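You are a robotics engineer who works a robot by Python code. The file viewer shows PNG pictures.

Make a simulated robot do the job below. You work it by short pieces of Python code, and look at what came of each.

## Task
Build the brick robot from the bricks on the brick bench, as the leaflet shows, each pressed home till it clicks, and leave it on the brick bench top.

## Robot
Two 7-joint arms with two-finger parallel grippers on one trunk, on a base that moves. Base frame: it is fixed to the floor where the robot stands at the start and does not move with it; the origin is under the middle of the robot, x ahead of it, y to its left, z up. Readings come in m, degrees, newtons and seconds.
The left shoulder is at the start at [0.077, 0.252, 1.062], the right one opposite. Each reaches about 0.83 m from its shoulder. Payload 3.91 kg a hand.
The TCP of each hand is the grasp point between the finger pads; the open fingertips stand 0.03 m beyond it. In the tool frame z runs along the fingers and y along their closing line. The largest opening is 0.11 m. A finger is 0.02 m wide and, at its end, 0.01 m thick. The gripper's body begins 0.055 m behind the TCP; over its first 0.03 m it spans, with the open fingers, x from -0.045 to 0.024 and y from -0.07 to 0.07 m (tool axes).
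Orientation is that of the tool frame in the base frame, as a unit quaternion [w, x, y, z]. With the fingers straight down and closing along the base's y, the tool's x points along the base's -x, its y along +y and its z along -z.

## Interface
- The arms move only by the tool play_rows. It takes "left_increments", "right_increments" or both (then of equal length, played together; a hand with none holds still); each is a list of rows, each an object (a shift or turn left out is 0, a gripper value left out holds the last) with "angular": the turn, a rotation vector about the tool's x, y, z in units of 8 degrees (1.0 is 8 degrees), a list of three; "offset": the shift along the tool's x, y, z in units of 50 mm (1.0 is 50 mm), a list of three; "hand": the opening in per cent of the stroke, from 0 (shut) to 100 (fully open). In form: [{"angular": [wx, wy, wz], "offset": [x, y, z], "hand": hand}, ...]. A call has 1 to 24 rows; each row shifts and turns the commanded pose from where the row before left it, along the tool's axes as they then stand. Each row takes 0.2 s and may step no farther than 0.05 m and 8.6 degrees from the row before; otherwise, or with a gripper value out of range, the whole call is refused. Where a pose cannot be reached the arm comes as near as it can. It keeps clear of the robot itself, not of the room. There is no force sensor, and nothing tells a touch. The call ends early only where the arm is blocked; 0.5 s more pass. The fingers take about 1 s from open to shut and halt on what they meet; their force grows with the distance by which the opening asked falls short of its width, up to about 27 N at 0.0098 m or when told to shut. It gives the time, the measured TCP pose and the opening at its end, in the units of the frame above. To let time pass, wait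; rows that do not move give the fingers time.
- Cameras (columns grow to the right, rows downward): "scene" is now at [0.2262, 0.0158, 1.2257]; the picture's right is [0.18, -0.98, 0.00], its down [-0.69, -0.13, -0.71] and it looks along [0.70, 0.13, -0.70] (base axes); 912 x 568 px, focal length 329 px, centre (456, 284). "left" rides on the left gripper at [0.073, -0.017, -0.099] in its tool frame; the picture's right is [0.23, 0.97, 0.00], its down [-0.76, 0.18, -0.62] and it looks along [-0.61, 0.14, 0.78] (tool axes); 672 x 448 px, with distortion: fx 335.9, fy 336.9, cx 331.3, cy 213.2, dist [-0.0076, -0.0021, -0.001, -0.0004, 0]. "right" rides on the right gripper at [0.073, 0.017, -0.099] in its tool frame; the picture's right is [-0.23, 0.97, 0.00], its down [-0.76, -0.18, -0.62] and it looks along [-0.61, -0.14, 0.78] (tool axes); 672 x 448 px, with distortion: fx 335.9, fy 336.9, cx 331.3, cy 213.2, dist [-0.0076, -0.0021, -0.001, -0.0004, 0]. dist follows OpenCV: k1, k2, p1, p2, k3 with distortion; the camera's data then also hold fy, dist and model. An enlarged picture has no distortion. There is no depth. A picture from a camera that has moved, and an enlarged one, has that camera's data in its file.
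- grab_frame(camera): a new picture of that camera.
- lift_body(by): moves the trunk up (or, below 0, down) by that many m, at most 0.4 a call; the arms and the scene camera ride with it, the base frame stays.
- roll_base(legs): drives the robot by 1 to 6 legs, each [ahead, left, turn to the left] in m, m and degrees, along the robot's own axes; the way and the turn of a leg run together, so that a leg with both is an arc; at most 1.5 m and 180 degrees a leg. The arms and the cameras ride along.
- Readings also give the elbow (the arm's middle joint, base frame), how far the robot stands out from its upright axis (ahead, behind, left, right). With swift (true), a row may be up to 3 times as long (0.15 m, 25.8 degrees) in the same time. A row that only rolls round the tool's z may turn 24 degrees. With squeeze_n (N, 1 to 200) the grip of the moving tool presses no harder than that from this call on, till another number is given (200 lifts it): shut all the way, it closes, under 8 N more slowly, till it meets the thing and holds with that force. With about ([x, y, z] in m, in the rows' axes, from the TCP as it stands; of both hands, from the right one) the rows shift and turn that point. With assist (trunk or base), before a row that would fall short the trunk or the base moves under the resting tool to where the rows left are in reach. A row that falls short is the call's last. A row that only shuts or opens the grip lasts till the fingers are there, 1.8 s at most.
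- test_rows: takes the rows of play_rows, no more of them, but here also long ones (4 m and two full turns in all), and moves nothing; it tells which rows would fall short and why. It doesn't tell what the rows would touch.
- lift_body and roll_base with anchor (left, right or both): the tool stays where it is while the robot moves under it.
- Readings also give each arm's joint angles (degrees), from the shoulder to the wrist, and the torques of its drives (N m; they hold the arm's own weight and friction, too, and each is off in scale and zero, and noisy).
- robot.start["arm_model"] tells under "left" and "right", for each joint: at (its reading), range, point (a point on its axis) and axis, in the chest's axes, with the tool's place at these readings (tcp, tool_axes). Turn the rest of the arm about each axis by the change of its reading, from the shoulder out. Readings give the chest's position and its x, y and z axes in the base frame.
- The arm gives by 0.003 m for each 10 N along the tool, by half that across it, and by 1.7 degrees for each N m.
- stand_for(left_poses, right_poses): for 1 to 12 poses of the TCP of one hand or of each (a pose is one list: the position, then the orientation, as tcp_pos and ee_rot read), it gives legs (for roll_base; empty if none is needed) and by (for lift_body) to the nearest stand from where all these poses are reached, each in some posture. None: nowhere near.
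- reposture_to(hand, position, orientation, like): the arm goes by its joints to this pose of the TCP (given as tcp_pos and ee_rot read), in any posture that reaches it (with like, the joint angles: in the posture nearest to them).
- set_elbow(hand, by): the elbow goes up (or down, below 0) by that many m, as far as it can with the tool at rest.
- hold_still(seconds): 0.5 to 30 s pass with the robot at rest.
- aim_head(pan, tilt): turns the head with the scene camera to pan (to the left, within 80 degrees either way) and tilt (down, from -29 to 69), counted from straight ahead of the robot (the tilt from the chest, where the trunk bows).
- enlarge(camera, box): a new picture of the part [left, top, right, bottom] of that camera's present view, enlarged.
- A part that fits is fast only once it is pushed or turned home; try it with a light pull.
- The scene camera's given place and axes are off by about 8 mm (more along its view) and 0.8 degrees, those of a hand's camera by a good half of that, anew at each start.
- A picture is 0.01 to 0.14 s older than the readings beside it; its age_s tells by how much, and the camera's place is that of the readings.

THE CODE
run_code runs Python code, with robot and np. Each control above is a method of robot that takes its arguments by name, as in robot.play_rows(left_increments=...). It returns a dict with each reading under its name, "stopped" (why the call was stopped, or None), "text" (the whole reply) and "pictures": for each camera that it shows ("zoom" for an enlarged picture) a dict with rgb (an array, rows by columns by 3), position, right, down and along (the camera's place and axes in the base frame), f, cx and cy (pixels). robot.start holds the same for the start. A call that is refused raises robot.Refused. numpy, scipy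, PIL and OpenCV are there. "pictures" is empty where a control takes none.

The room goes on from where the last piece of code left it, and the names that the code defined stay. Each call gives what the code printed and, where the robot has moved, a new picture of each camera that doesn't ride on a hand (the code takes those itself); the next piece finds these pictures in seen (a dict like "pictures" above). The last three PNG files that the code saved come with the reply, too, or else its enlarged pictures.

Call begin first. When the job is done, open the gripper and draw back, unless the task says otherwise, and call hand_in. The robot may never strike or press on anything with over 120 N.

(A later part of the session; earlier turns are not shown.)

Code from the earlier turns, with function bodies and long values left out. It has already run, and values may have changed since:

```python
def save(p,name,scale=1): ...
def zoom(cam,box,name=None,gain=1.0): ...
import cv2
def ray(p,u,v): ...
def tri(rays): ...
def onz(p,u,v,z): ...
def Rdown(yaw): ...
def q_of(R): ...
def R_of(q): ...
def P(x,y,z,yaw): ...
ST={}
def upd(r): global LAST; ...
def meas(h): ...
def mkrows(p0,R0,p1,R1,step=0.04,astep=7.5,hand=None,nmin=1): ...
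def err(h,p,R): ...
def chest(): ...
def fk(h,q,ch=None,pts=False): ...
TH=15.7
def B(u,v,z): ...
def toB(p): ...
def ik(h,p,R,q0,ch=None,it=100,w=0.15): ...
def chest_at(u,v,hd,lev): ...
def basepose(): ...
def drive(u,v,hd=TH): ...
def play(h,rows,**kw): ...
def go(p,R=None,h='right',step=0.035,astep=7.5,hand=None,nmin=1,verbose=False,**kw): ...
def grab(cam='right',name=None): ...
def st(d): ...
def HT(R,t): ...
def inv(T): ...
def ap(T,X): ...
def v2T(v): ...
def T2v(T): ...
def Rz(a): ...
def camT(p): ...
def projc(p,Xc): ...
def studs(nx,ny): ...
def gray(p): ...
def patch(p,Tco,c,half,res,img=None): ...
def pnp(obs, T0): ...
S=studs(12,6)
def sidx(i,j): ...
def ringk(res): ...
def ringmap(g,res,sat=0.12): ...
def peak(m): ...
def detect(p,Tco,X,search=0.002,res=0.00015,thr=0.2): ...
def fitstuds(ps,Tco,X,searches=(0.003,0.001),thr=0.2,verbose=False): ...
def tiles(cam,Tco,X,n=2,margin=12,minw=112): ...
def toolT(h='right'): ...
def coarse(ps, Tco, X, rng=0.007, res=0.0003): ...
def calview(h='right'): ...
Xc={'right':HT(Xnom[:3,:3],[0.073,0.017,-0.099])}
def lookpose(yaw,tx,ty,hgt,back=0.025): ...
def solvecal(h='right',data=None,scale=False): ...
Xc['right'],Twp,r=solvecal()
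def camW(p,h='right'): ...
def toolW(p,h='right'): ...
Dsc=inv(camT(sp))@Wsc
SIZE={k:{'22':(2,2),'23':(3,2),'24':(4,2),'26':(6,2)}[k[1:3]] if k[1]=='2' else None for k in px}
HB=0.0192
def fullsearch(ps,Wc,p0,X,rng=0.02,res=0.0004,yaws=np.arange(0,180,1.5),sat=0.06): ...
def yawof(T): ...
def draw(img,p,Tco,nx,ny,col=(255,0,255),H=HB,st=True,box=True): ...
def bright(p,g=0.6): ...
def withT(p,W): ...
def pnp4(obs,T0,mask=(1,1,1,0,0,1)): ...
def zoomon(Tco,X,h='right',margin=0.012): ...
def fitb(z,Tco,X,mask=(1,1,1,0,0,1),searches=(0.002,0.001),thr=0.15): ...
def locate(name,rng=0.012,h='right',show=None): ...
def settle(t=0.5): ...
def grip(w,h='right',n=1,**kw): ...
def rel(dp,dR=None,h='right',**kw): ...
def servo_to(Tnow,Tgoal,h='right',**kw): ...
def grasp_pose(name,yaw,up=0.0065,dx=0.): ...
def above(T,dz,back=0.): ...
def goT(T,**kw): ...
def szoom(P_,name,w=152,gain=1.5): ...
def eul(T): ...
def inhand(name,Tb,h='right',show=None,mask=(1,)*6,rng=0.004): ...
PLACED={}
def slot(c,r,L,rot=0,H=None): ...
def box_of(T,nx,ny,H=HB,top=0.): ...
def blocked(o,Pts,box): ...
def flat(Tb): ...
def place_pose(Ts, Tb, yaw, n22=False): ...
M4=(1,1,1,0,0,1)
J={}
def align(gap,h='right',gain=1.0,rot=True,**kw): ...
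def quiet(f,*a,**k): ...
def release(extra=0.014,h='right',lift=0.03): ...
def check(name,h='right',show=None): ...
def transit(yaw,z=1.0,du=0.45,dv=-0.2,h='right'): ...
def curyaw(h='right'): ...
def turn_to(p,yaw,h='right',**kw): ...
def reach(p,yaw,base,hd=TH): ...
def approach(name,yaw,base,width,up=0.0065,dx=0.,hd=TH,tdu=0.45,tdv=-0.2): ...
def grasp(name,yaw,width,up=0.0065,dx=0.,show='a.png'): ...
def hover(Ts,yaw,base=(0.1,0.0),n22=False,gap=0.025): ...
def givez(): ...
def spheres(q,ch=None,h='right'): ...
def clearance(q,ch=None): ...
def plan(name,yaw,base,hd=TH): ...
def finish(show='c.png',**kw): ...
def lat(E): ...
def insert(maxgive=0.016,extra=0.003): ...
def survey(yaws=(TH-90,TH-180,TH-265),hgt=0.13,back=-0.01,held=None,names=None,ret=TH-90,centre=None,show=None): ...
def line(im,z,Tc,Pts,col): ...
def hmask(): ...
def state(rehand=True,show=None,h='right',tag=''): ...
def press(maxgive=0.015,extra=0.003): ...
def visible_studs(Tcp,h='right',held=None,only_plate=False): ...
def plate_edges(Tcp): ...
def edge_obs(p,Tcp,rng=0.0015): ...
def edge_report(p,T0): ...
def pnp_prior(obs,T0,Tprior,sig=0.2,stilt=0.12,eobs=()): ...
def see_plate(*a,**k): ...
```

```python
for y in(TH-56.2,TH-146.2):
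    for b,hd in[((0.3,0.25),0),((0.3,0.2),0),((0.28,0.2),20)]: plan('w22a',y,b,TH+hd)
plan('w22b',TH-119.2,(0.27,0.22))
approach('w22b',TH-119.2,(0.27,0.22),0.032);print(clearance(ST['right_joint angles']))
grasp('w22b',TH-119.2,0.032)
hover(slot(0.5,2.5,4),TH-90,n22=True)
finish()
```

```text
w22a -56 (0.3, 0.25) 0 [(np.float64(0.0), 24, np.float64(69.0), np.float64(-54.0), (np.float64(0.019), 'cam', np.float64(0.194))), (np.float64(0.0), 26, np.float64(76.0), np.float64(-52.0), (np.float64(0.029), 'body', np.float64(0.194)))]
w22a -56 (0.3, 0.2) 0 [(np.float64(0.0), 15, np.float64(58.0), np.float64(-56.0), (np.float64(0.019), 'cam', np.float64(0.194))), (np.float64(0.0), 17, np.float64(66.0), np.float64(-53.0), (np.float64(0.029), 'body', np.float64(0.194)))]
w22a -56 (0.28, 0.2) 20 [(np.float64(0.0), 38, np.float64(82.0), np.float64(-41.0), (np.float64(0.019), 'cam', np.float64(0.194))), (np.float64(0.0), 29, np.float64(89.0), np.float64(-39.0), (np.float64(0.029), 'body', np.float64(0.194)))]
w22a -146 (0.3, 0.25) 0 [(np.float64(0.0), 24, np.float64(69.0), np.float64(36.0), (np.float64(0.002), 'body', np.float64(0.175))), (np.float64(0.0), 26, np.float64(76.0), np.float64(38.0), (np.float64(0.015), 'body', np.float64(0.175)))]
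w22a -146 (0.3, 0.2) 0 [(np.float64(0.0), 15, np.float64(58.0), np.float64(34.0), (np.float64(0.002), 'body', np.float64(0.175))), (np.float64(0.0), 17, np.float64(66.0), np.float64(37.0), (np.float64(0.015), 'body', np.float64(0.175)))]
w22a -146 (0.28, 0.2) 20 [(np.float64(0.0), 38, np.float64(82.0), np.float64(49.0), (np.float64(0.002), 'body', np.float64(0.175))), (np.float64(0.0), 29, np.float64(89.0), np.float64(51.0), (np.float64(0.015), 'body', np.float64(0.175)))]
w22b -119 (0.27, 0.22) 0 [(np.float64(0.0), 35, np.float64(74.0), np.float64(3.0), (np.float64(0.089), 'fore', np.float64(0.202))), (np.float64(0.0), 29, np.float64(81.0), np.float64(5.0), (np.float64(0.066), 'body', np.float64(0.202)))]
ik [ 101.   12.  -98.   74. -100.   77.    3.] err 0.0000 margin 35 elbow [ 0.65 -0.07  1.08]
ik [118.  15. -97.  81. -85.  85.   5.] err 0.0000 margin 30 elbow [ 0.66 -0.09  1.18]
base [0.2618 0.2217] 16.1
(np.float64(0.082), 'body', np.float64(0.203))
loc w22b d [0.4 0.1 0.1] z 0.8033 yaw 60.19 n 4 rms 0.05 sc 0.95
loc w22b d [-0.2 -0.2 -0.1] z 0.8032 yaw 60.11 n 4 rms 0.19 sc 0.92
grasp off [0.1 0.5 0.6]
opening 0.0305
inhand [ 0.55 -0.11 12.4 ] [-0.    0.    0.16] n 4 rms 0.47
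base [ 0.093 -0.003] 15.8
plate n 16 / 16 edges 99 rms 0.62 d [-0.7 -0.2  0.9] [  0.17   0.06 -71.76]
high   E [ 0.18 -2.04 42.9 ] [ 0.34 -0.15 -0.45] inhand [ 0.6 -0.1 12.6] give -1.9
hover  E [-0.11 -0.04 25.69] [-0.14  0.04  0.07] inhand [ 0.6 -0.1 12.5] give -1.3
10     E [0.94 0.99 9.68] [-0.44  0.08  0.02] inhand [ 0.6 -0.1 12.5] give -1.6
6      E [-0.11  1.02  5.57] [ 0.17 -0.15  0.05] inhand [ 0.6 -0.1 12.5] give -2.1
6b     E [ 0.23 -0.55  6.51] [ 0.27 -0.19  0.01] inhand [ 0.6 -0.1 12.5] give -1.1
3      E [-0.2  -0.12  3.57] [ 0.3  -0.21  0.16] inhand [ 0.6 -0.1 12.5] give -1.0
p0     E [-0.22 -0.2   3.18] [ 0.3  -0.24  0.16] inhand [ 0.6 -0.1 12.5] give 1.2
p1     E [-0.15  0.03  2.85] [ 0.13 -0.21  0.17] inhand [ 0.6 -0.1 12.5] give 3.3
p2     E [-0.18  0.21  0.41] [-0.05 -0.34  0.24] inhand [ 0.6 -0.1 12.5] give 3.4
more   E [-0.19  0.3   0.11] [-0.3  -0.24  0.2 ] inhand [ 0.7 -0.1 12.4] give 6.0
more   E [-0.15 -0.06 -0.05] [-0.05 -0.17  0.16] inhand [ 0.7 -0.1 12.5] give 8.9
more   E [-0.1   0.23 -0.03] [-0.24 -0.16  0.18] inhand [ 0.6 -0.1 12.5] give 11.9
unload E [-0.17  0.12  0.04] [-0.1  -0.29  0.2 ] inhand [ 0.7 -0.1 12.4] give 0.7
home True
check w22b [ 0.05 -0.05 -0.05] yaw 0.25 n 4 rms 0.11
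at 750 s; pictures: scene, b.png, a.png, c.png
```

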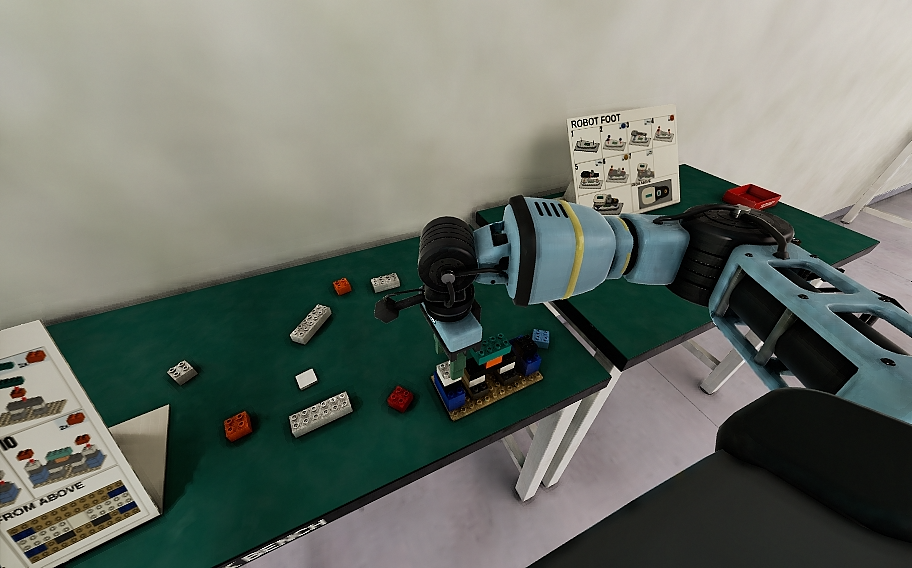

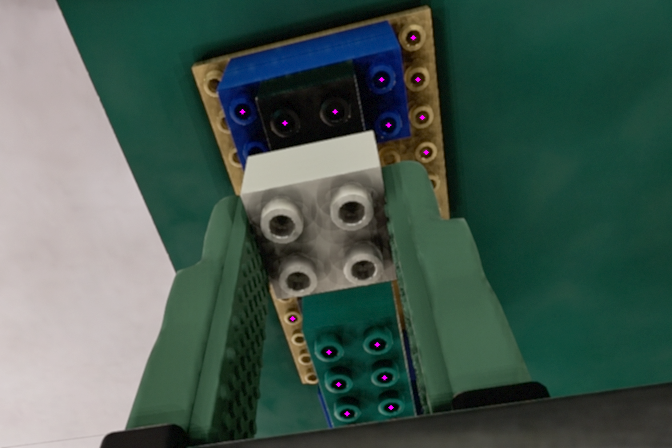

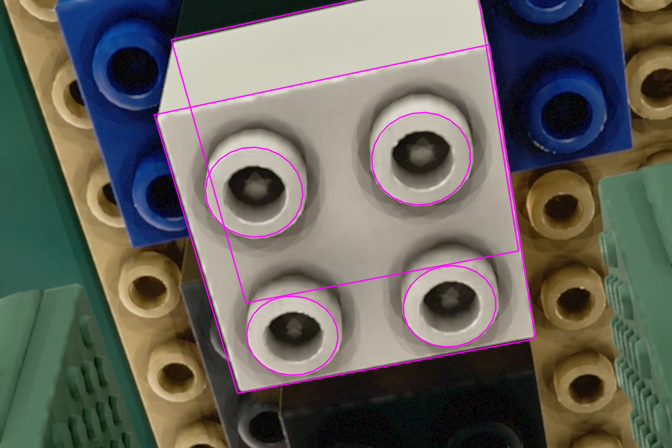

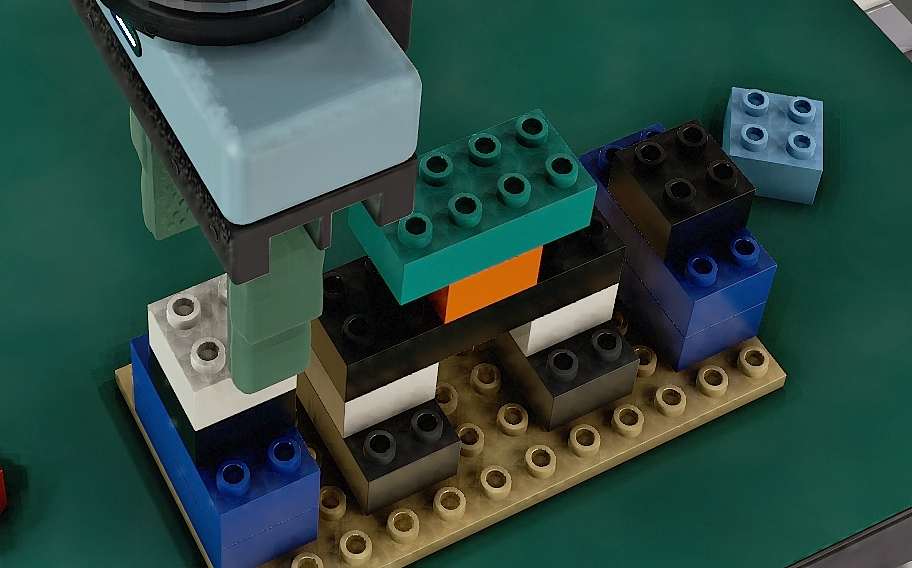

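```python
YW=TH-236.2
plan('w22a',YW,(0.28,0.22),TH+10)
ch=chest_at(0.28,0.22,TH+10,1)
WP=[(0.80,0.10,1.0),(0.86,0.2,0.95),(0.85,0.29,0.90),(0.816,0.29,0.872)]
cl=[]
for w in WP+[(0.816,0.29,0.8165),(0.816,0.29,0.94)]:
    q,e,m,el=ik('right',B(*w),Rdown(YW),[100,30,-88,95,-100,85,130],ch,60);c=clearance(q,ch);cl.append(c[0]);print('  ',w,q.round(),round(e,3),c)
if min(cl)>0.022:
    transit(YW,du=0.47,dv=-0.25);drive(0.28,0.22,TH+10)
    for w in WP:
        turn_to(B(*w),YW,hand=0.052/0.11*100,step=0.02);print(ST['right_joint angles'],clearance(ST['right_joint angles']))
    settle();grab('right','a.png')
```

```text
w22a -236 (0.28, 0.22) 10 [(np.float64(0.0), 33, np.float64(72.0), np.float64(130.0), (np.float64(0.031), 'fore', np.float64(0.205))), (np.float64(0.0), 30, np.float64(80.0), np.float64(133.0), (np.float64(0.01), 'body', np.float64(0.205)))]
   (0.8, 0.1, 1.0) [122.  44. -95. 106. -85.  89. 127.] 0.0 (np.float64(0.159), 'body', np.float64(0.22))
   (0.86, 0.2, 0.95) [116.  24. -96.  82. -88.  85. 123.] 0.0 (np.float64(0.107), 'body', np.float64(0.16))
   (0.85, 0.29, 0.9) [110.   9. -96.  68. -92.  82. 126.] 0.0 (np.float64(0.052), 'body', np.float64(0.17))
   (0.816, 0.29, 0.872) [106.  11. -96.  77. -96.  81. 132.] 0.0 (np.float64(0.031), 'fore', np.float64(0.204))
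   (0.816, 0.29, 0.8165) [ 100.   10.  -95.   72. -101.   78.  130.] 0.0 (np.float64(0.032), 'fore', np.float64(0.204))
   (0.816, 0.29, 0.94) [115.  12. -97.  79. -88.  83. 133.] 0.0 (np.float64(0.009), 'body', np.float64(0.204))
at 750 s; pictures: none, as the robot has not moved
```

```python
def grasp(name,yaw,width,up=0.0065,dx=0.,show='a.png',lift=0.10):
    Tb,Tt=locate(name)
    servo_to(Tt,above(grasp_pose(name,yaw,up,dx),0.02),step=0.02);settle()
    Tb,Tt=locate(name,rng=0.004)
    servo_to(Tt,grasp_pose(name,yaw,up,dx),step=0.01);settle()
    for i in range(4):
        Tb,Tt=quiet(locate,name,rng=0.004);G=grasp_pose(name,yaw,up,dx);d=G[:3,3]-Tt[:3,3]
        if np.abs(d).max()<0.0006 or i==3: break
        rel(d*0.7);settle()
    print('grasp off',(d*1000).round(1))
    grip(width+0.004);w=grip(0.);settle();print('opening',ST['right_opening'])
    assert abs(ST['right_opening']-width+0.0015)<0.002
    rel([0,0,0.02],step=0.01);settle()
    Tb=inhand(name,flat(Tb),mask=M4,show=show)
    J.clear();J.update(name=name,Tb=Tb)
    rel([0,0,lift])
transit(YW,du=0.47,dv=-0.25);drive(0.28,0.22,TH+20)
for w in WP:
    turn_to(B(*w),YW,hand=0.052/0.11*100,step=0.02);c=clearance(ST['right_joint angles']);print(ST['right_joint angles'],c);assert c[0]>0.02
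settle();grab('right','b.png');szoom(B(0.76,0.28,0.95),'c.png',w=350)
```

```text
base [0.2776 0.2182] 35.8
[113.1, 60.2, -83.3, 115.3, -88.1, 95.1, 131.2] (np.float64(0.158), 'body', np.float64(0.221))
[109.5, 40.5, -86.8, 93.3, -93.5, 90.3, 129.0] (np.float64(0.108), 'body', np.float64(0.161))
[105.2, 25.6, -88.5, 81.8, -97.6, 86.5, 132.6] (np.float64(0.051), 'body', np.float64(0.171))
[102.3, 27.1, -89.9, 88.8, -100.5, 84.4, 138.6] (np.float64(0.032), 'fore', np.float64(0.204))
at 767 s; pictures: scene, b.png, c.png
```

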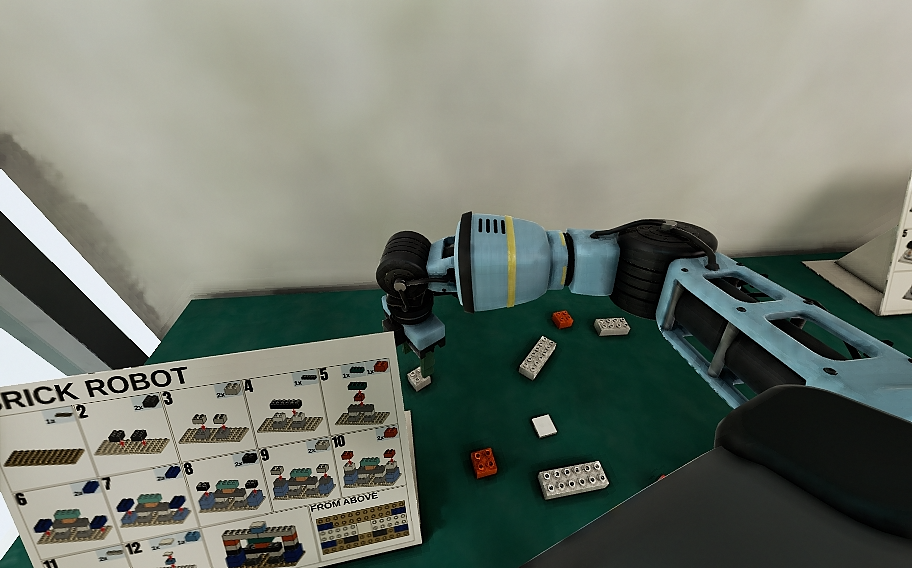

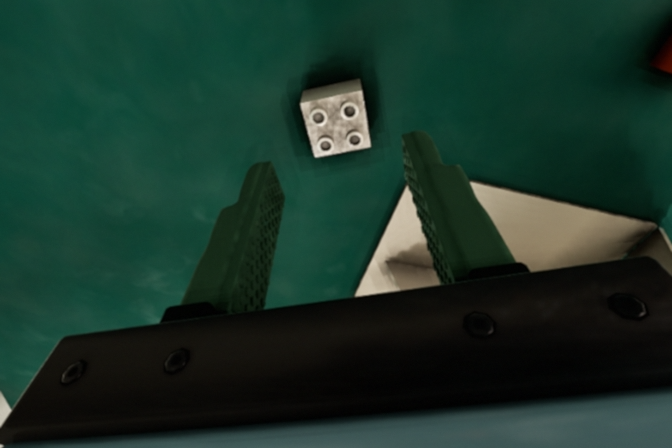

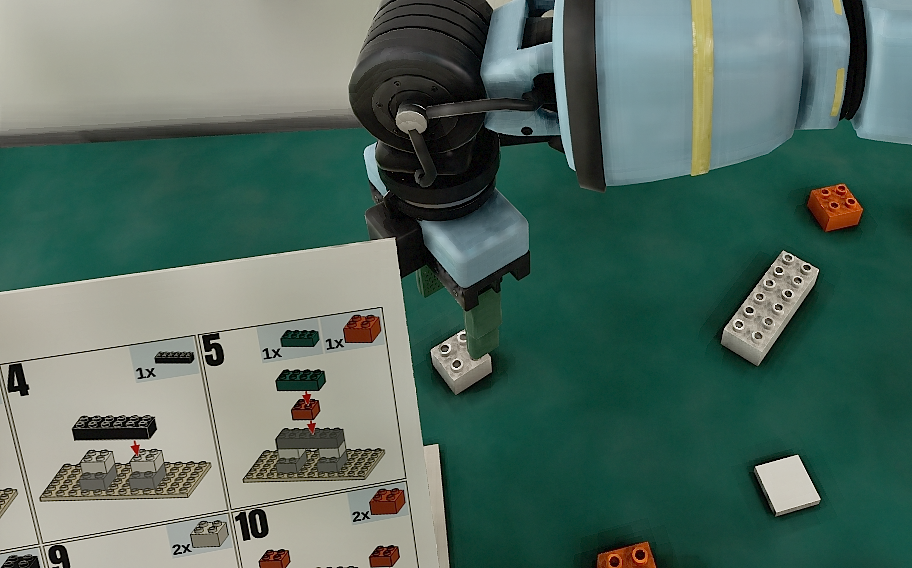

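```python
grasp('w22a',YW,0.032,lift=0.035)
for w in WP[::-1][1:]:
    turn_to(B(*w),YW,step=0.02);print(clearance(ST['right_joint angles']))
transit(YW,du=0.47,dv=-0.25)
drive(0.15,0.2,TH);drive(0.1,0.0)
hover(slot(10.5,2.5,4),TH-270,n22=True)
finish()
```

```text
loc w22a d [0.1 0.2 0. ] z 0.8032 yaw 33.00 n 4 rms 0.06 sc 0.94
loc w22a d [ 1.3 -0.3 -0.4] z 0.8029 yaw 33.09 n 4 rms 0.11 sc 0.94
grasp off [-0.2  0.5  0.5]
opening 0.0304
inhand [-0.64 -0.07 12.74] [-0.   -0.   89.93] n 4 rms 0.50
(np.float64(0.052), 'body', np.float64(0.171))
(np.float64(0.109), 'body', np.float64(0.161))
(np.float64(0.161), 'body', np.float64(0.22))
base [0.1509 0.2022] 15.9
base [0.0986 0.0069] 15.9
plate n 19 / 19 edges 96 rms 0.79 d [0.3 0.1 1.6] [  0.15  -0.03 -71.82]
high   E [-0.11  0.66 45.2 ] [ 0.05  0.04 -0.2 ] inhand [-0.6 -0.  12.7] give 0.1
hover  E [ 0.02 -0.82 25.03] [-0.01  0.03  0.29] inhand [-0.5 -0.  12.6] give 0.1
10     E [ 0.54  0.29 11.27] [-0.02 -0.06 -0.24] inhand [-0.6 -0.  12.7] give 1.4
6      E [ 0.06 -0.68  5.47] [-0.07  0.01 -0.26] inhand [-0.6 -0.  12.7] give 0.9
6b     E [0.45 0.14 5.55] [-0.05 -0.07 -0.24] inhand [-0.5 -0.  12.6] give 0.9
3      E [ 0.16 -0.25  3.88] [ 0.06 -0.12 -0.19] inhand [-0.5 -0.  12.6] give 1.4
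slide  E [0.04 0.23 3.46] [-0.04 -0.07 -0.18] inhand [-0.5 -0.  12.6] give 1.5
p0     E [0.07 0.49 2.93] [-0.27 -0.15 -0.25] inhand [-0.6 -0.  12.7] give 3.5
p1     E [0.08 0.51 2.57] [-0.32 -0.21 -0.22] inhand [-0.5 -0.  12.6] give 5.6
p2     E [ 0.13  0.38 -0.12] [-0.19 -0.11 -0.19] inhand [-0.5 -0.  12.6] give 5.4
more   E [ 0.1   0.33 -0.13] [-0.14 -0.15 -0.18] inhand [-0.5 -0.  12.6] give 8.4
unload E [ 0.19  0.28 -0.16] [-0.07 -0.06 -0.1 ] inhand [-0.5 -0.  12.6] give 0.7
home True
check w22a [ 0.14  0.07 -0.27] yaw -0.06 n 4 rms 0.16
at 803 s; pictures: scene, b.png, a.png, c.png
```

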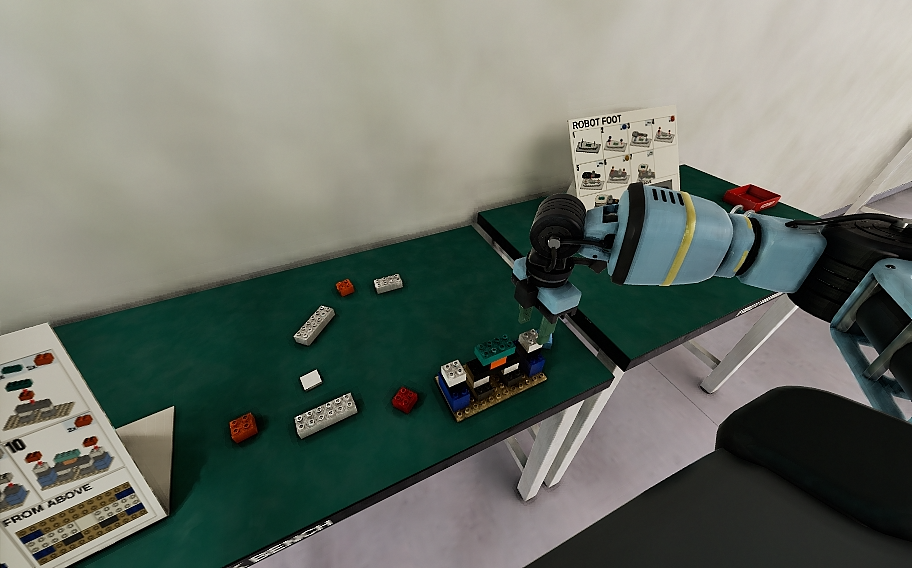

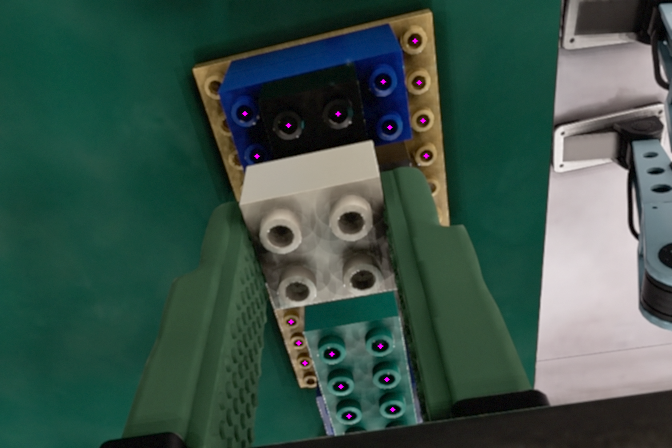

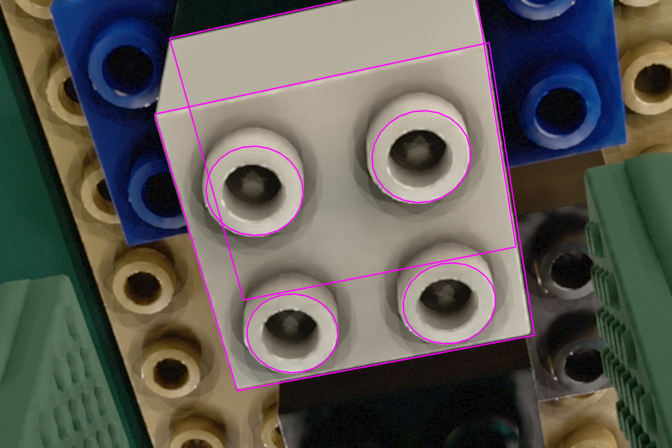

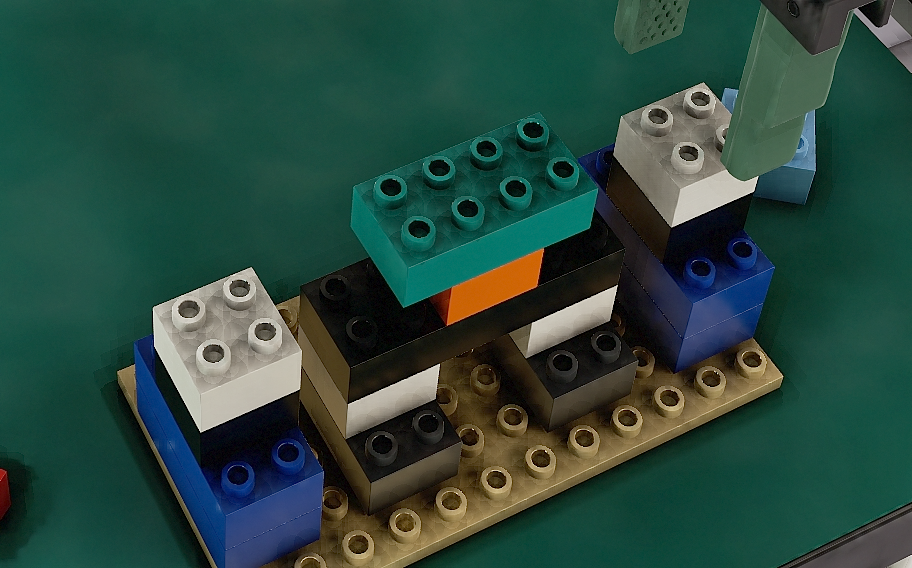

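```python
for y in(TH+9.8,TH-260.2,TH-170.2): plan('o22b',y,(0.14,0.32))
approach('o22a',TH-80.2,(0.3,0.15),0.032);print(clearance(ST['right_joint angles']))
grasp('o22a',TH-80.2,0.032)
hover(slot(0.5,2.5,5),TH-90,n22=True)
finish()
```

```text
o22b 10 (0.14, 0.32) 0 [(np.float64(0.0), 40, np.float64(89.0), np.float64(-126.0), (np.float64(0.021), 'body', np.float64(0.38))), (np.float64(0.0), 28, np.float64(96.0), np.float64(-125.0), (np.float64(0.043), 'body', np.float64(0.38)))]
o22b -260 (0.14, 0.32) 0 [(np.float64(0.0), 29, np.float64(89.0), np.float64(143.0), (np.float64(0.053), 'fore', np.float64(0.356))), (np.float64(0.0), 27, np.float64(96.0), np.float64(145.0), (np.float64(0.051), 'body', np.float64(0.356)))]
o22b -170 (0.14, 0.32) 0 [(np.float64(0.0), 38, np.float64(89.0), np.float64(53.0), (np.float64(0.02), 'body', np.float64(0.327))), (np.float64(0.0), 28, np.float64(96.0), np.float64(55.0), (np.float64(0.058), 'body', np.float64(0.327)))]
ik [100.  16. -92.  48. -96.  76. -67.] err 0.0000 margin 39 elbow [ 0.68 -0.17  1.08]
ik [116.  21. -95.  58. -86.  87. -63.] err 0.0000 margin 28 elbow [ 0.68 -0.19  1.17]
base [0.2979 0.1454] 15.6
(np.float64(0.306), 'cam', np.float64(0.066))
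loc o22a d [-0.1  0.1 -0.1] z 0.8031 yaw 11.54 n 4 rms 0.05 sc 0.92
loc o22a d [ 0.9 -0.5 -0. ] z 0.8031 yaw 11.32 n 4 rms 0.24 sc 0.90
grasp off [-0.1 -0.1  0.3]
opening 0.0306
inhand [-0.   -0.15 12.69] [  0.     0.   -90.05] n 4 rms 0.70
base [0.0968 0.0029] 15.4
plate n 20 / 20 edges 94 rms 0.69 d [0.6 0.4 0.9] [  0.21  -0.03 -72.23]
high   E [-1.59 -0.96 45.29] [-0.09  0.08  0.04] inhand [ 0.2 -0.1 12.5] give 0.1
hover  E [ 0.13 -0.06 24.61] [ 0.04  0.1  -0.03] inhand [ 0.3 -0.1 12.4] give -0.4
10     E [ 1.16  0.62 10.13] [ 0.05  0.07 -0.03] inhand [ 0.2 -0.1 12.4] give -0.3
6      E [-0.27  0.23  6.14] [ 0.02  0.06 -0.03] inhand [ 0.2 -0.1 12.4] give -0.1
3      E [0.15 0.04 3.36] [-0.02 -0.   -0.04] inhand [ 0.2 -0.1 12.4] give -0.1
plate n 9 / 11 edges 88 rms 2.81 d [0.3 0.8 0.1] [  0.25  -0.1  -72.05]
p0     E [0.21 0.08 3.13] [ 0.    0.01 -0.04] inhand [ 0.2 -0.1 12.4] give 2.1
plate n 10 / 12 edges 88 rms 261.65 d [0.3 0.4 0.5] [  0.08   0.06 -72.08]
p1     E [0.15 0.07 2.69] [-0.01 -0.06 -0.03] inhand [ 0.2 -0.1 12.4] give 4.2
plate n 9 / 11 edges 91 rms 2.09 d [0.1 1.  1. ] [  0.26  -0.14 -72.06]
p2     E [ 0.25  0.06 -0.03] [ 0.05  0.02 -0.05] inhand [ 0.2 -0.1 12.4] give 4.0
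plate n 9 / 11 edges 91 rms 35.92 d [0.3 1.1 0.5] [  0.18  -0.01 -72.07]
more   E [ 0.23 -0.01 -0.18] [0.2 0.  0. ] inhand [ 0.2 -0.1 12.4] give 6.8
plate n 9 / 11 edges 91 rms 1.94 d [0.3 1.  0.5] [  0.17  -0.01 -72.07]
unload E [ 0.23 -0.   -0.1 ] [ 0.22  0.02 -0.01] inhand [ 0.2 -0.1 12.4] give 0.8
home True
check o22a [0.07 0.16 0.15] yaw -0.05 n 4 rms 0.16
at 847 s; pictures: scene, b.png, a.png, c.png
```

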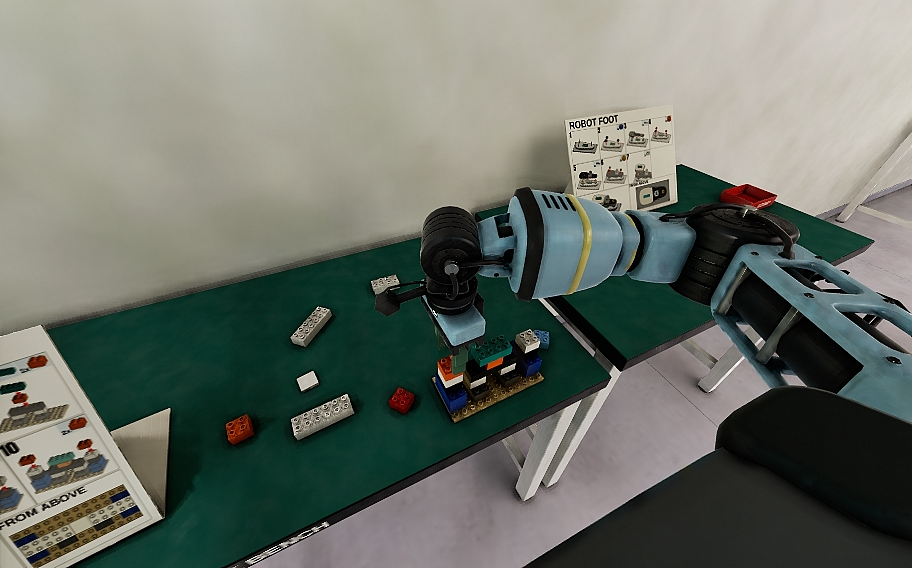

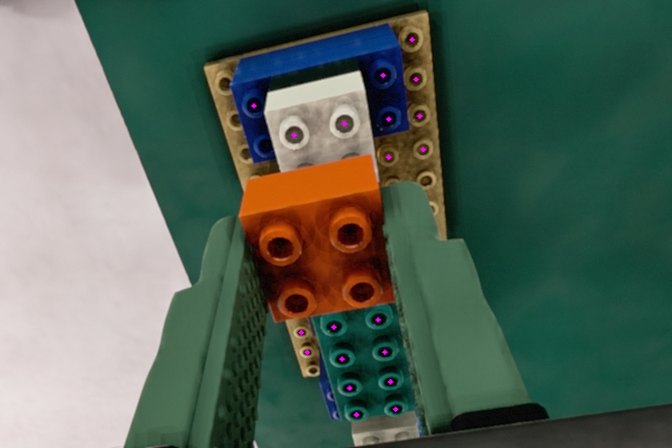

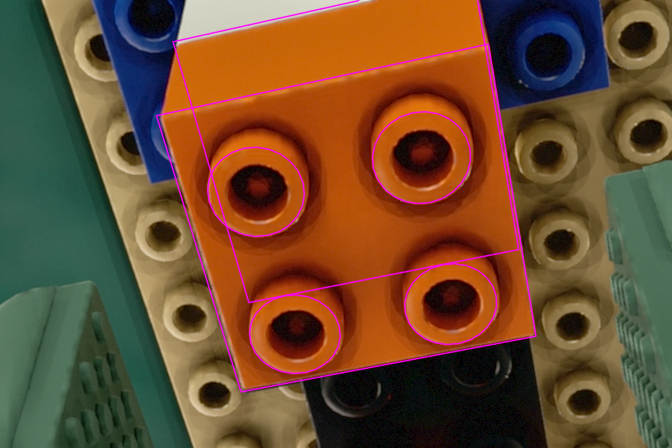

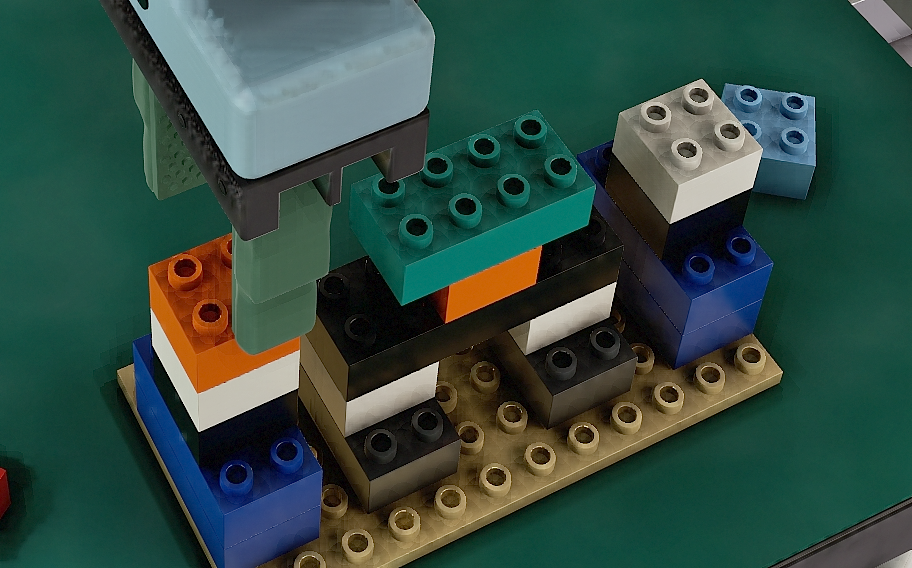

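```python
_eo=edge_obs
def edge_obs(p,Tcp,rng=0.0015): return [e for e in _eo(p,Tcp,rng) if abs(e[4])<rng+0.0002]
approach('o22b',TH-260.2,(0.14,0.32),0.032);print(ST['right_joint angles'],clearance(ST['right_joint angles']))
grasp('o22b',TH-260.2,0.032)
hover(slot(10.5,2.5,5),TH-270,n22=True)
finish()
```

```text
ik [  96.   29.  -91.   89. -106.   80.  143.] err 0.0000 margin 29 elbow [ 0.49 -0.07  1.07]
ik [119.  31. -97.  96. -87.  85. 145.] err 0.0000 margin 27 elbow [ 0.5  -0.08  1.18]
base [0.14   0.3204] 15.4
[100.7, 29.5, -88.6, 92.5, -102.2, 85.2, 143.2] (np.float64(0.053), 'body', np.float64(0.357))
loc o22b d [ 0.3  1.3 -0.5] z 0.8027 yaw 10.02 n 4 rms 0.06 sc 0.93
loc o22b d [ 0.3 -1.2  0.7] z 0.8034 yaw 9.93 n 4 rms 0.19 sc 0.91
grasp off [ 0.4  0.1 -0.3]
opening 0.0305
inhand [ 0.33 -0.07 13.36] [ 0.    0.   89.82] n 4 rms 0.78
base [0.1023 0.0111] 15.2
plate n 20 / 20 edges 91 rms 0.34 d [0.6 1.  0.4] [  0.12  -0.02 -72.05]
high   E [ 1.45 -1.15 44.87] [ 0.05 -0.03 -0.04] inhand [ 0.3 -0.1 13.4] give -0.1
hover  E [-1.38  0.75 25.5 ] [-0.05  0.03 -0.01] inhand [ 0.3 -0.1 13.4] give 0.4
10     E [ 0.05 -0.33 10.08] [0.01 0.01 0.04] inhand [ 0.3 -0.1 13.4] give 0.5
6      E [-0.03 -0.42  5.79] [-0.02 -0.02  0.01] inhand [ 0.3 -0.1 13.4] give 0.3
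3      E [-0.05 -0.48  3.76] [ 0.01 -0.03  0.02] inhand [ 0.2 -0.1 13.5] give 0.7
slide  E [0.34 0.03 3.21] [-0.09  0.01 -0.01] inhand [ 0.2 -0.1 13.5] give 0.6
p0     E [0.26 0.05 2.9 ] [-0.09 -0.1  -0.03] inhand [ 0.2 -0.1 13.4] give 2.8
p1     E [0.29 0.05 2.6 ] [-0.09 -0.14 -0.03] inhand [ 0.2 -0.1 13.4] give 5.0
p2     E [ 0.23 -0.03  0.35] [-0.06 -0.18 -0.07] inhand [ 0.3 -0.1 13.4] give 5.2
more   E [ 0.18  0.09 -0.28] [-0.19 -0.44 -0.08] inhand [ 0.2 -0.1 13.4] give 7.6
more   E [ 0.19  0.07 -0.26] [-0.21 -0.43 -0.1 ] inhand [ 0.3 -0.1 13.4] give 10.6
unload E [ 0.46 -0.03 -0.28] [-0.1  -0.15 -0.06] inhand [ 0.3 -0.1 13.4] give 0.7
home True
check o22b [ 0.23 -0.01 -0.22] yaw 0.08 n 4 rms 0.12
at 891 s; pictures: scene, b.png, a.png, c.png
```

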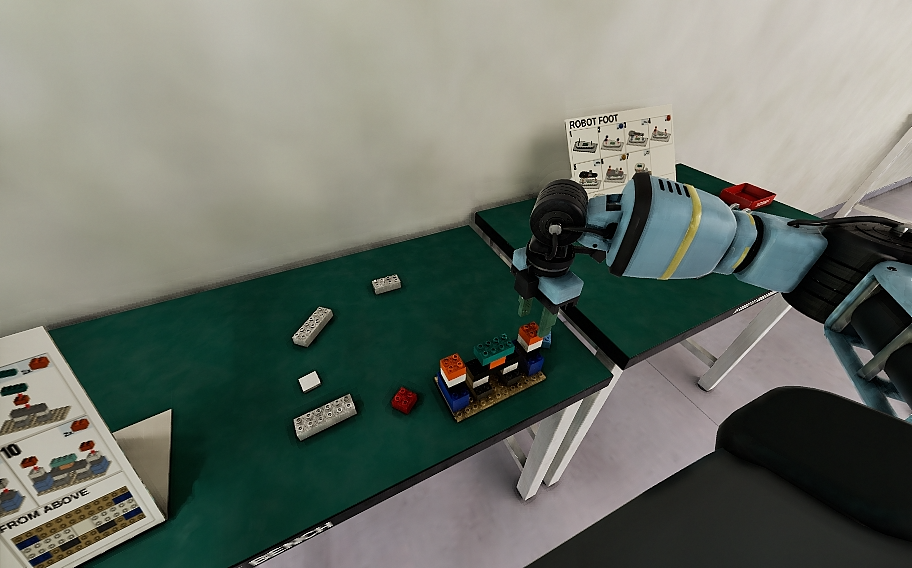

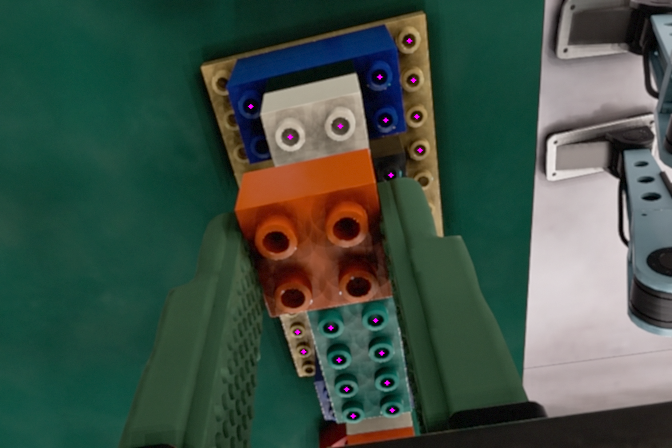

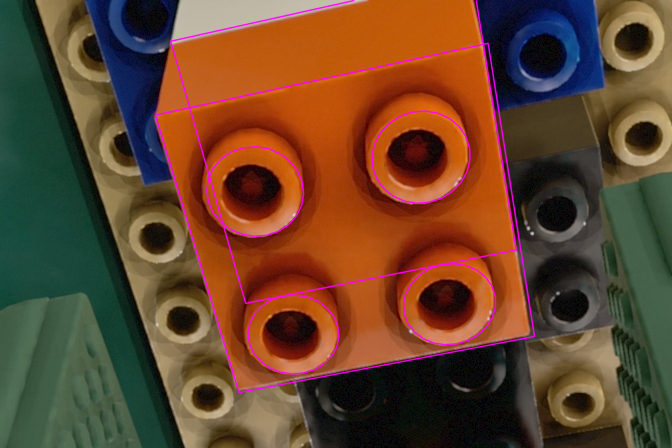

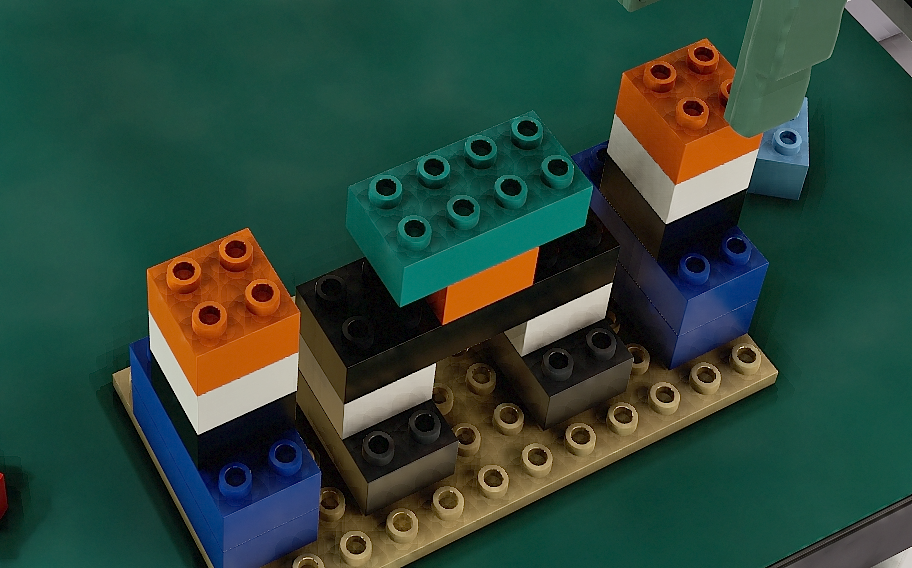

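```python
approach('w26b',TH-84.7,(0.1,0.13),0.032)
grasp('w26b',TH-84.7,0.032)
hover(slot(2.5,2.5,6),TH-90)
inhand(J['name'],J['Tb'])
szoom(J['Tt'][:3,3]-[0,0,0.04],'c.png',w=180);
```

```text
ik [ 101.   19.  -98.   83. -101.   77.  -29.] err 0.0000 margin 38 elbow [ 0.48 -0.2   1.08]
ik [119.  21. -97.  89. -86.  85. -27.] err 0.0000 margin 30 elbow [ 0.48 -0.21  1.18]
base [0.1002 0.1291] 15.1
loc w26b d [-0.1 -0.2 -0.5] z 0.8027 yaw 95.37 n 12 rms 0.09 sc 0.89
loc w26b d [-0.   0.3  0.4] z 0.8031 yaw 95.41 n 12 rms 0.13 sc 0.92
grasp off [-0.2 -0.3  0.2]
opening 0.0306
inhand [-0.01 -0.08 12.73] [0.   0.   0.03] n 12 rms 0.34
base [ 0.0997 -0.0033] 15.4
plate n 9 / 9 edges 70 rms 0.29 d [0.5 0.8 1. ] [  0.04   0.12 -72.04]
high   E [-2.7  -0.46 43.95] [0.28 0.21 0.14] inhand [-0.1 -0.1 13. ] give -0.8
hover  E [ 0.71  2.1  24.76] [-0.76 -0.14  0.15] inhand [-0.1 -0.1 13. ] give -1.1
inhand [-0.12 -0.11 12.95] [0.02 0.24 0.07] n 12 rms 0.33
at 919 s; pictures: scene, a.png, b.png, c.png
```

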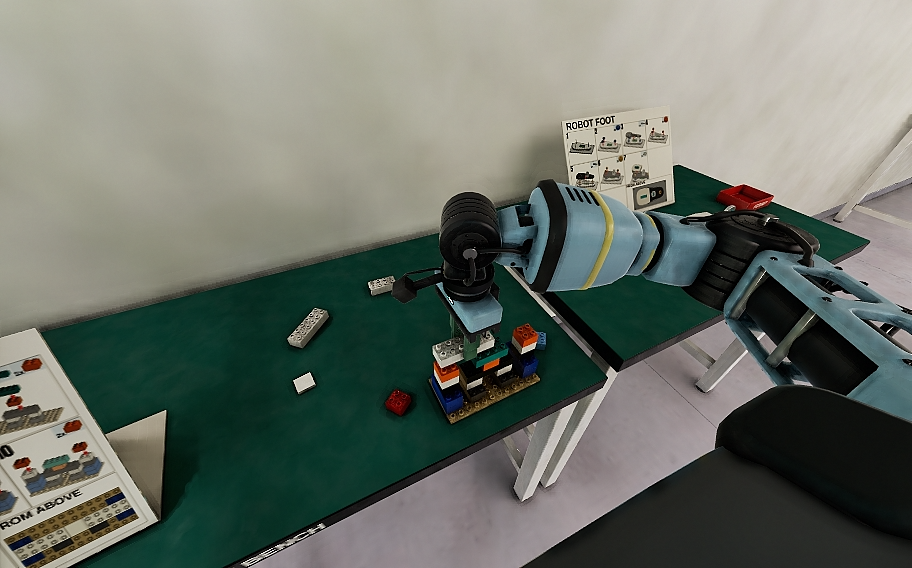

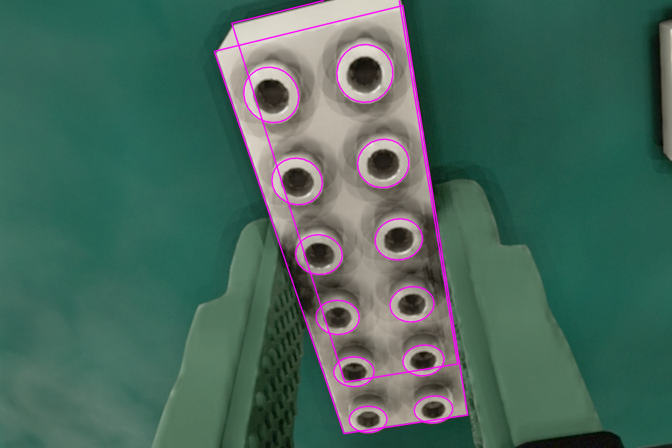

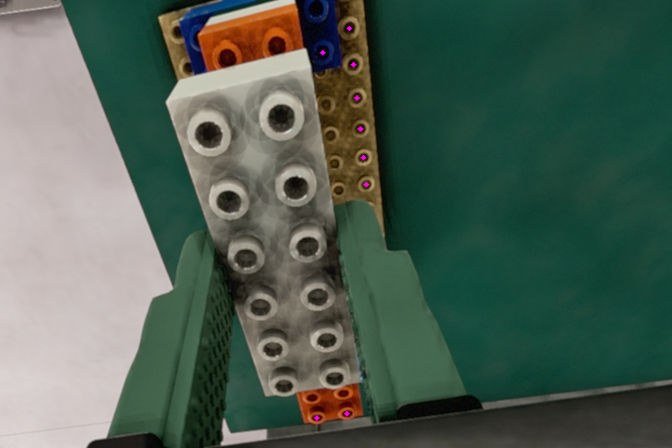

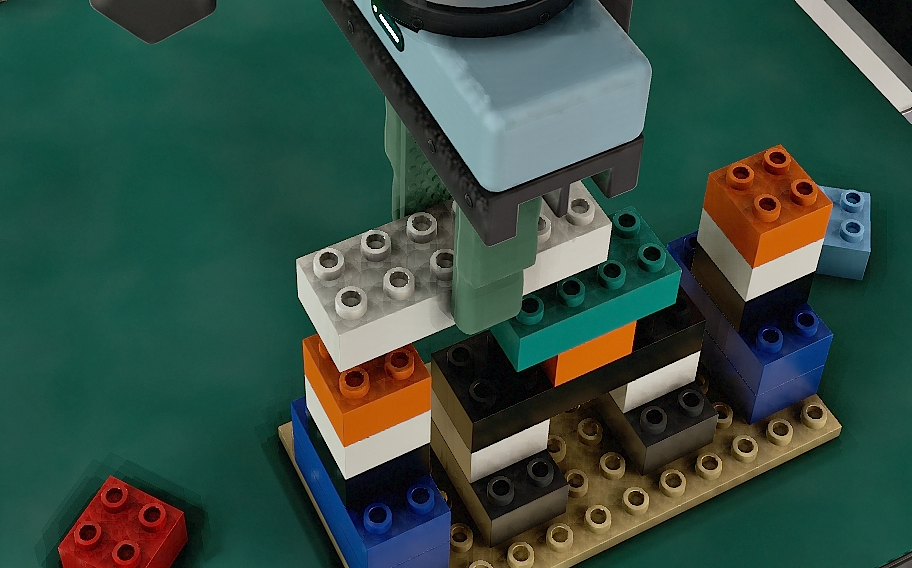

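```python
def scene_vis(Tcp,Tpt,Tpb):
    pts=[S];own=[np.full(len(S),-1)];boxes=[]
    items=list(PLACED.items())+([('held',(Tpb,*SIZE[J['name']],0.0064 if J['name']=='tile' else HB))] if Tpb is not None else [])
    for i,(k,(T,nx,ny,H)) in enumerate(items):
        boxes.append((i,box_of(T,nx,ny,H,top=-0.003)))
        if k!='tile' and not(k=='held' and J['name']=='tile'): x=ap(T,studs(nx,ny));pts.append(x);own.append(np.full(len(x),i))
    pts=np.vstack(pts);own=np.concatenate(own);o=inv(Tcp)[:3,3];w=ST['right_opening']/2
    for lo,hi in [([-.011,w,-.06],[.011,w+.017,.031]),([-.011,-w-.017,-.06],[.011,-w,.031]),([-.027,-.074,-.12],[.027,.074,-.054]),([-.047,-.03,-.13],[0,.03,-.055]),([-.045,-.05,-.25],[.045,.05,-.1]),([.05,-.01,-.135],[.1,.04,-.09])]:
        boxes.append((-5,(inv(Tpt),np.array(lo),np.array(hi))))
    ok=np.ones(len(pts),bool);m=0.004
    for i,b in boxes:
        for d in [(0,0),(m,0),(-m,0),(0,m),(0,-m)]: ok&=~(blocked(o,pts+[d[0],d[1],0],b)&(own!=i))
    hb=(own==len(items)-1)&(Tpb is not None)
    return pts[ok&~hb],pts[ok&hb],own[ok&~hb]
def scene_E(show=None):
    sp=grab('scene');u=projc(sp,ap(inv(camT(sp)@Dsc),Twp[:3,3]+[0,0,0.06]));w=160;hh=w*568/912
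    z=zoom('scene',[int(u[0]-w/2),int(u[1]-hh/2),int(u[0]+w/2),int(u[1]+hh/2)])
    T0=inv(camT(z)@Dsc)@Twp;Tpb=J['Ts']@J['E'];Tpt=Tpb@inv(J['Tb'])
    X,Xb,own=scene_vis(T0,Tpt,Tpb)
    T0,sc=coarse([z],T0,X[own==-1],rng=0.007)
    for s_ in(0.003,0.001):
        k,uv,sc=detect(z,T0,X,s_,thr=0.5);T0,res=pnp([(z,X[k],uv)],T0)
    Xl=ap(inv(Tpb),Xb);kb,uvb,sc=detect(z,T0@Tpb,Xl,0.002,thr=0.5)
    Tn,r2=pnp4([(z,Xl[kb],uvb)],T0@Tpb,(1,1,0,0,0,1));E=inv(J['Ts'])@inv(T0)@Tn
    Tn4,r4=pnp4([(z,Xl[kb],uvb)],T0@Tpb,M4);E4=inv(J['Ts'])@inv(T0)@Tn4
    print('scene  E',(E[:3,3]*1000).round(2),'yaw %.2f'%yawof(E),'free z',(E4[:3,3]*1000).round(2),'n',len(k),len(kb),'rms %.2f %.2f'%(res.std(),r2.std()))
    if show:
        im=bright(z,0.7)
        for u in np.vstack([uv,uvb]): cv2.circle(im,(int(u[0]*16),int(u[1]*16)),32,(255,0,255),-1,cv2.LINE_AA,4)
        save(im,show)
    return E
state();scene_E()
align(0.012,step=0.01);state();scene_E()
align(0.007);state();scene_E('a.png');
```

```text
E [ 0.7   2.1  24.77] [-0.75 -0.14  0.15] inhand [-0.1 -0.1 12.9] give -1.1
scene  E [ 1.03  1.44 24.77] yaw 0.10 free z [ 0.64  0.63 23.6 ] n 23 5 rms 0.08 0.06
       E [-1.24  0.27 12.39] [ 0.39 -0.16 -0.37] inhand [-0.1 -0.1 12.9] give -0.7
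scene  E [-1.09 -0.31 12.38] yaw -0.37 free z [-1.46 -1.09 11.24] n 24 5 rms 0.10 0.06
       E [0.41 0.62 6.59] [-0.08  0.06  0.13] inhand [-0.1 -0.1 13. ] give -1.1
scene  E [ 0.68 -0.02  6.59] yaw 0.18 free z [ 0.33 -0.77  5.48] n 23 5 rms 0.09 0.06
at 921 s; pictures: scene, a.png
```

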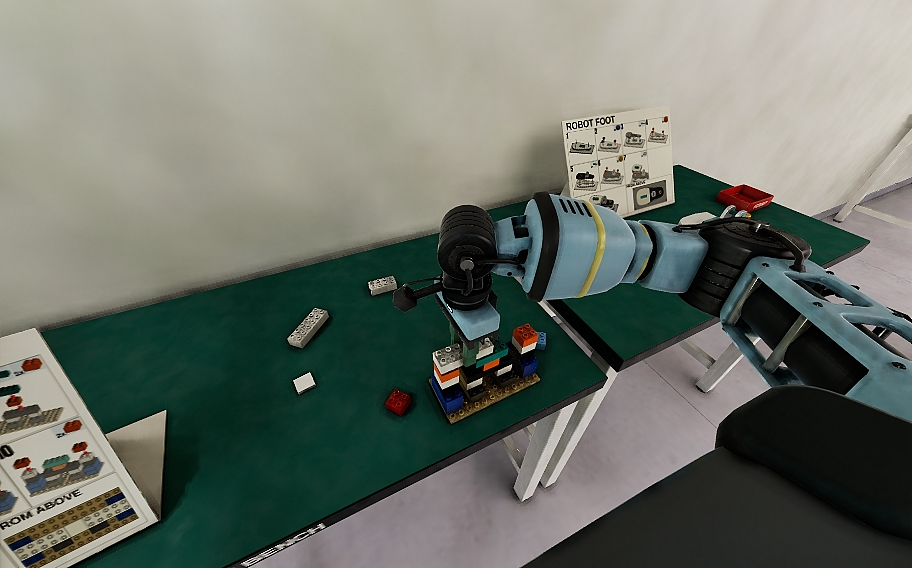

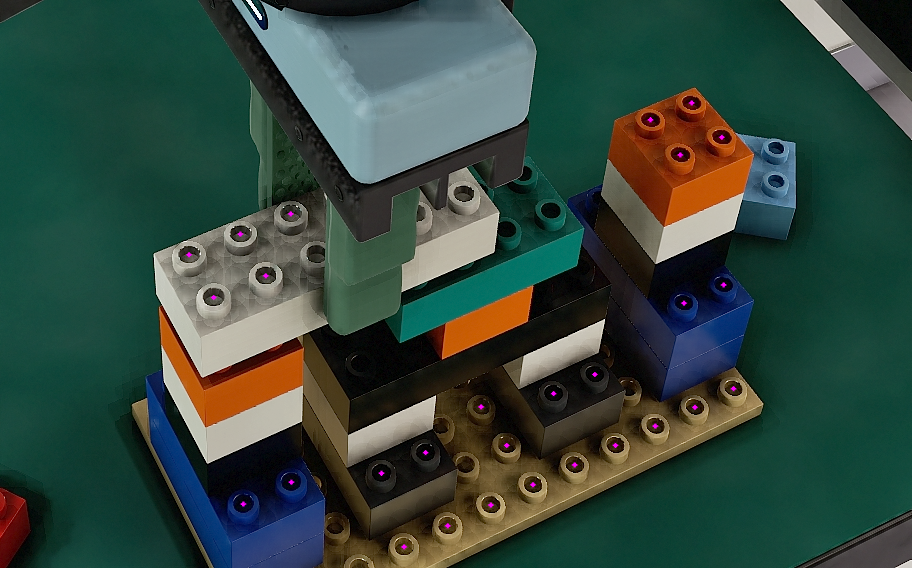

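```python
_state=state
def state(rehand=True,show=None,h='right',tag=''):
    E=quiet(_state,rehand,show,h,tag);Eh=E.copy()
    if J.get('fuse'):
        try:
            Es=quiet(scene_E)
            Tsw=Twp@J['Ts'];os_=ap(inv(Tsw),(camT(grab('scene'))@Dsc)[:3,3]);oh=ap(Eh@inv(J['Tb'])@Xc[h],np.zeros(3))
            def info(o,p,sr,sp_): d=(o-p)/np.linalg.norm(o-p);return np.outer(d,d)/sr**2+(np.eye(3)-np.outer(d,d))/sp_**2
            A=info(oh,Eh[:3,3],0.8,0.2);Bm=info(os_,Es[:3,3],5,0.1)
            E=E.copy();E[:3,3]=np.linalg.solve(A+Bm,A@Eh[:3,3]+Bm@Es[:3,3])
            J['E']=E;J['Tt']=Tsw@E@inv(J['Tb'])
        except Exception as ex: print('scene failed',ex)
    print('%-6s'%tag,'E',(E[:3,3]*1000).round(2),eul(E).round(2),'hand-only',(Eh[:3,3]*1000).round(1),'inhand',(J['Tb'][:3,3]*1000).round(1),'give %.1f'%(givez()*1000))
    return E
J['fuse']=True;state()
finish()
```

```text
E [0.94 0.46 7.29] [-0.07  0.07  0.13] hand-only [0.4 0.6 6.6] inhand [-0.1 -0.1 13. ] give -0.4
10     E [ 0.34 -0.54 10.25] [-0.06  0.08  0.12] hand-only [-0.2 -0.4  9.6] inhand [-0.1 -0.1 13. ] give -0.1
6      E [ 0.26 -0.26  5.53] [-0.03  0.08  0.13] hand-only [-0.2 -0.2  5. ] inhand [-0.1 -0.1 13. ] give -0.6
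3      E [ 0.3  -0.24  4.84] [-0.08  0.17  0.11] hand-only [-0.2 -0.1  4.2] inhand [-0.1 -0.1 13. ] give 0.9
slide  E [ 0.29 -0.25  4.78] [-0.1   0.22  0.13] hand-only [-0.2 -0.1  4.2] inhand [-0.1 -0.1 13. ] give 1.3
slide  E [ 0.23 -0.1   4.79] [-0.21  0.12  0.2 ] hand-only [-0.3  0.   4.2] inhand [-0.1 -0.1 13. ] give 1.8
slide  E [ 0.25 -0.05  4.84] [-0.24  0.12  0.19] hand-only [-0.3  0.1  4.2] inhand [-0.1 -0.1 13. ] give 2.4
p0     E [ 0.27 -0.1   4.73] [-0.24  0.26  0.2 ] hand-only [-0.2  0.   4.1] inhand [-0.1 -0.1 13. ] give 4.8
unload E [-0.65  0.46  4.8 ] [-0.15  0.1   0.18] hand-only [-1.1  0.6  4.2] inhand [-0.1 -0.1 13. ] give 0.8
home False
at 929 s; pictures: scene, c.png
```

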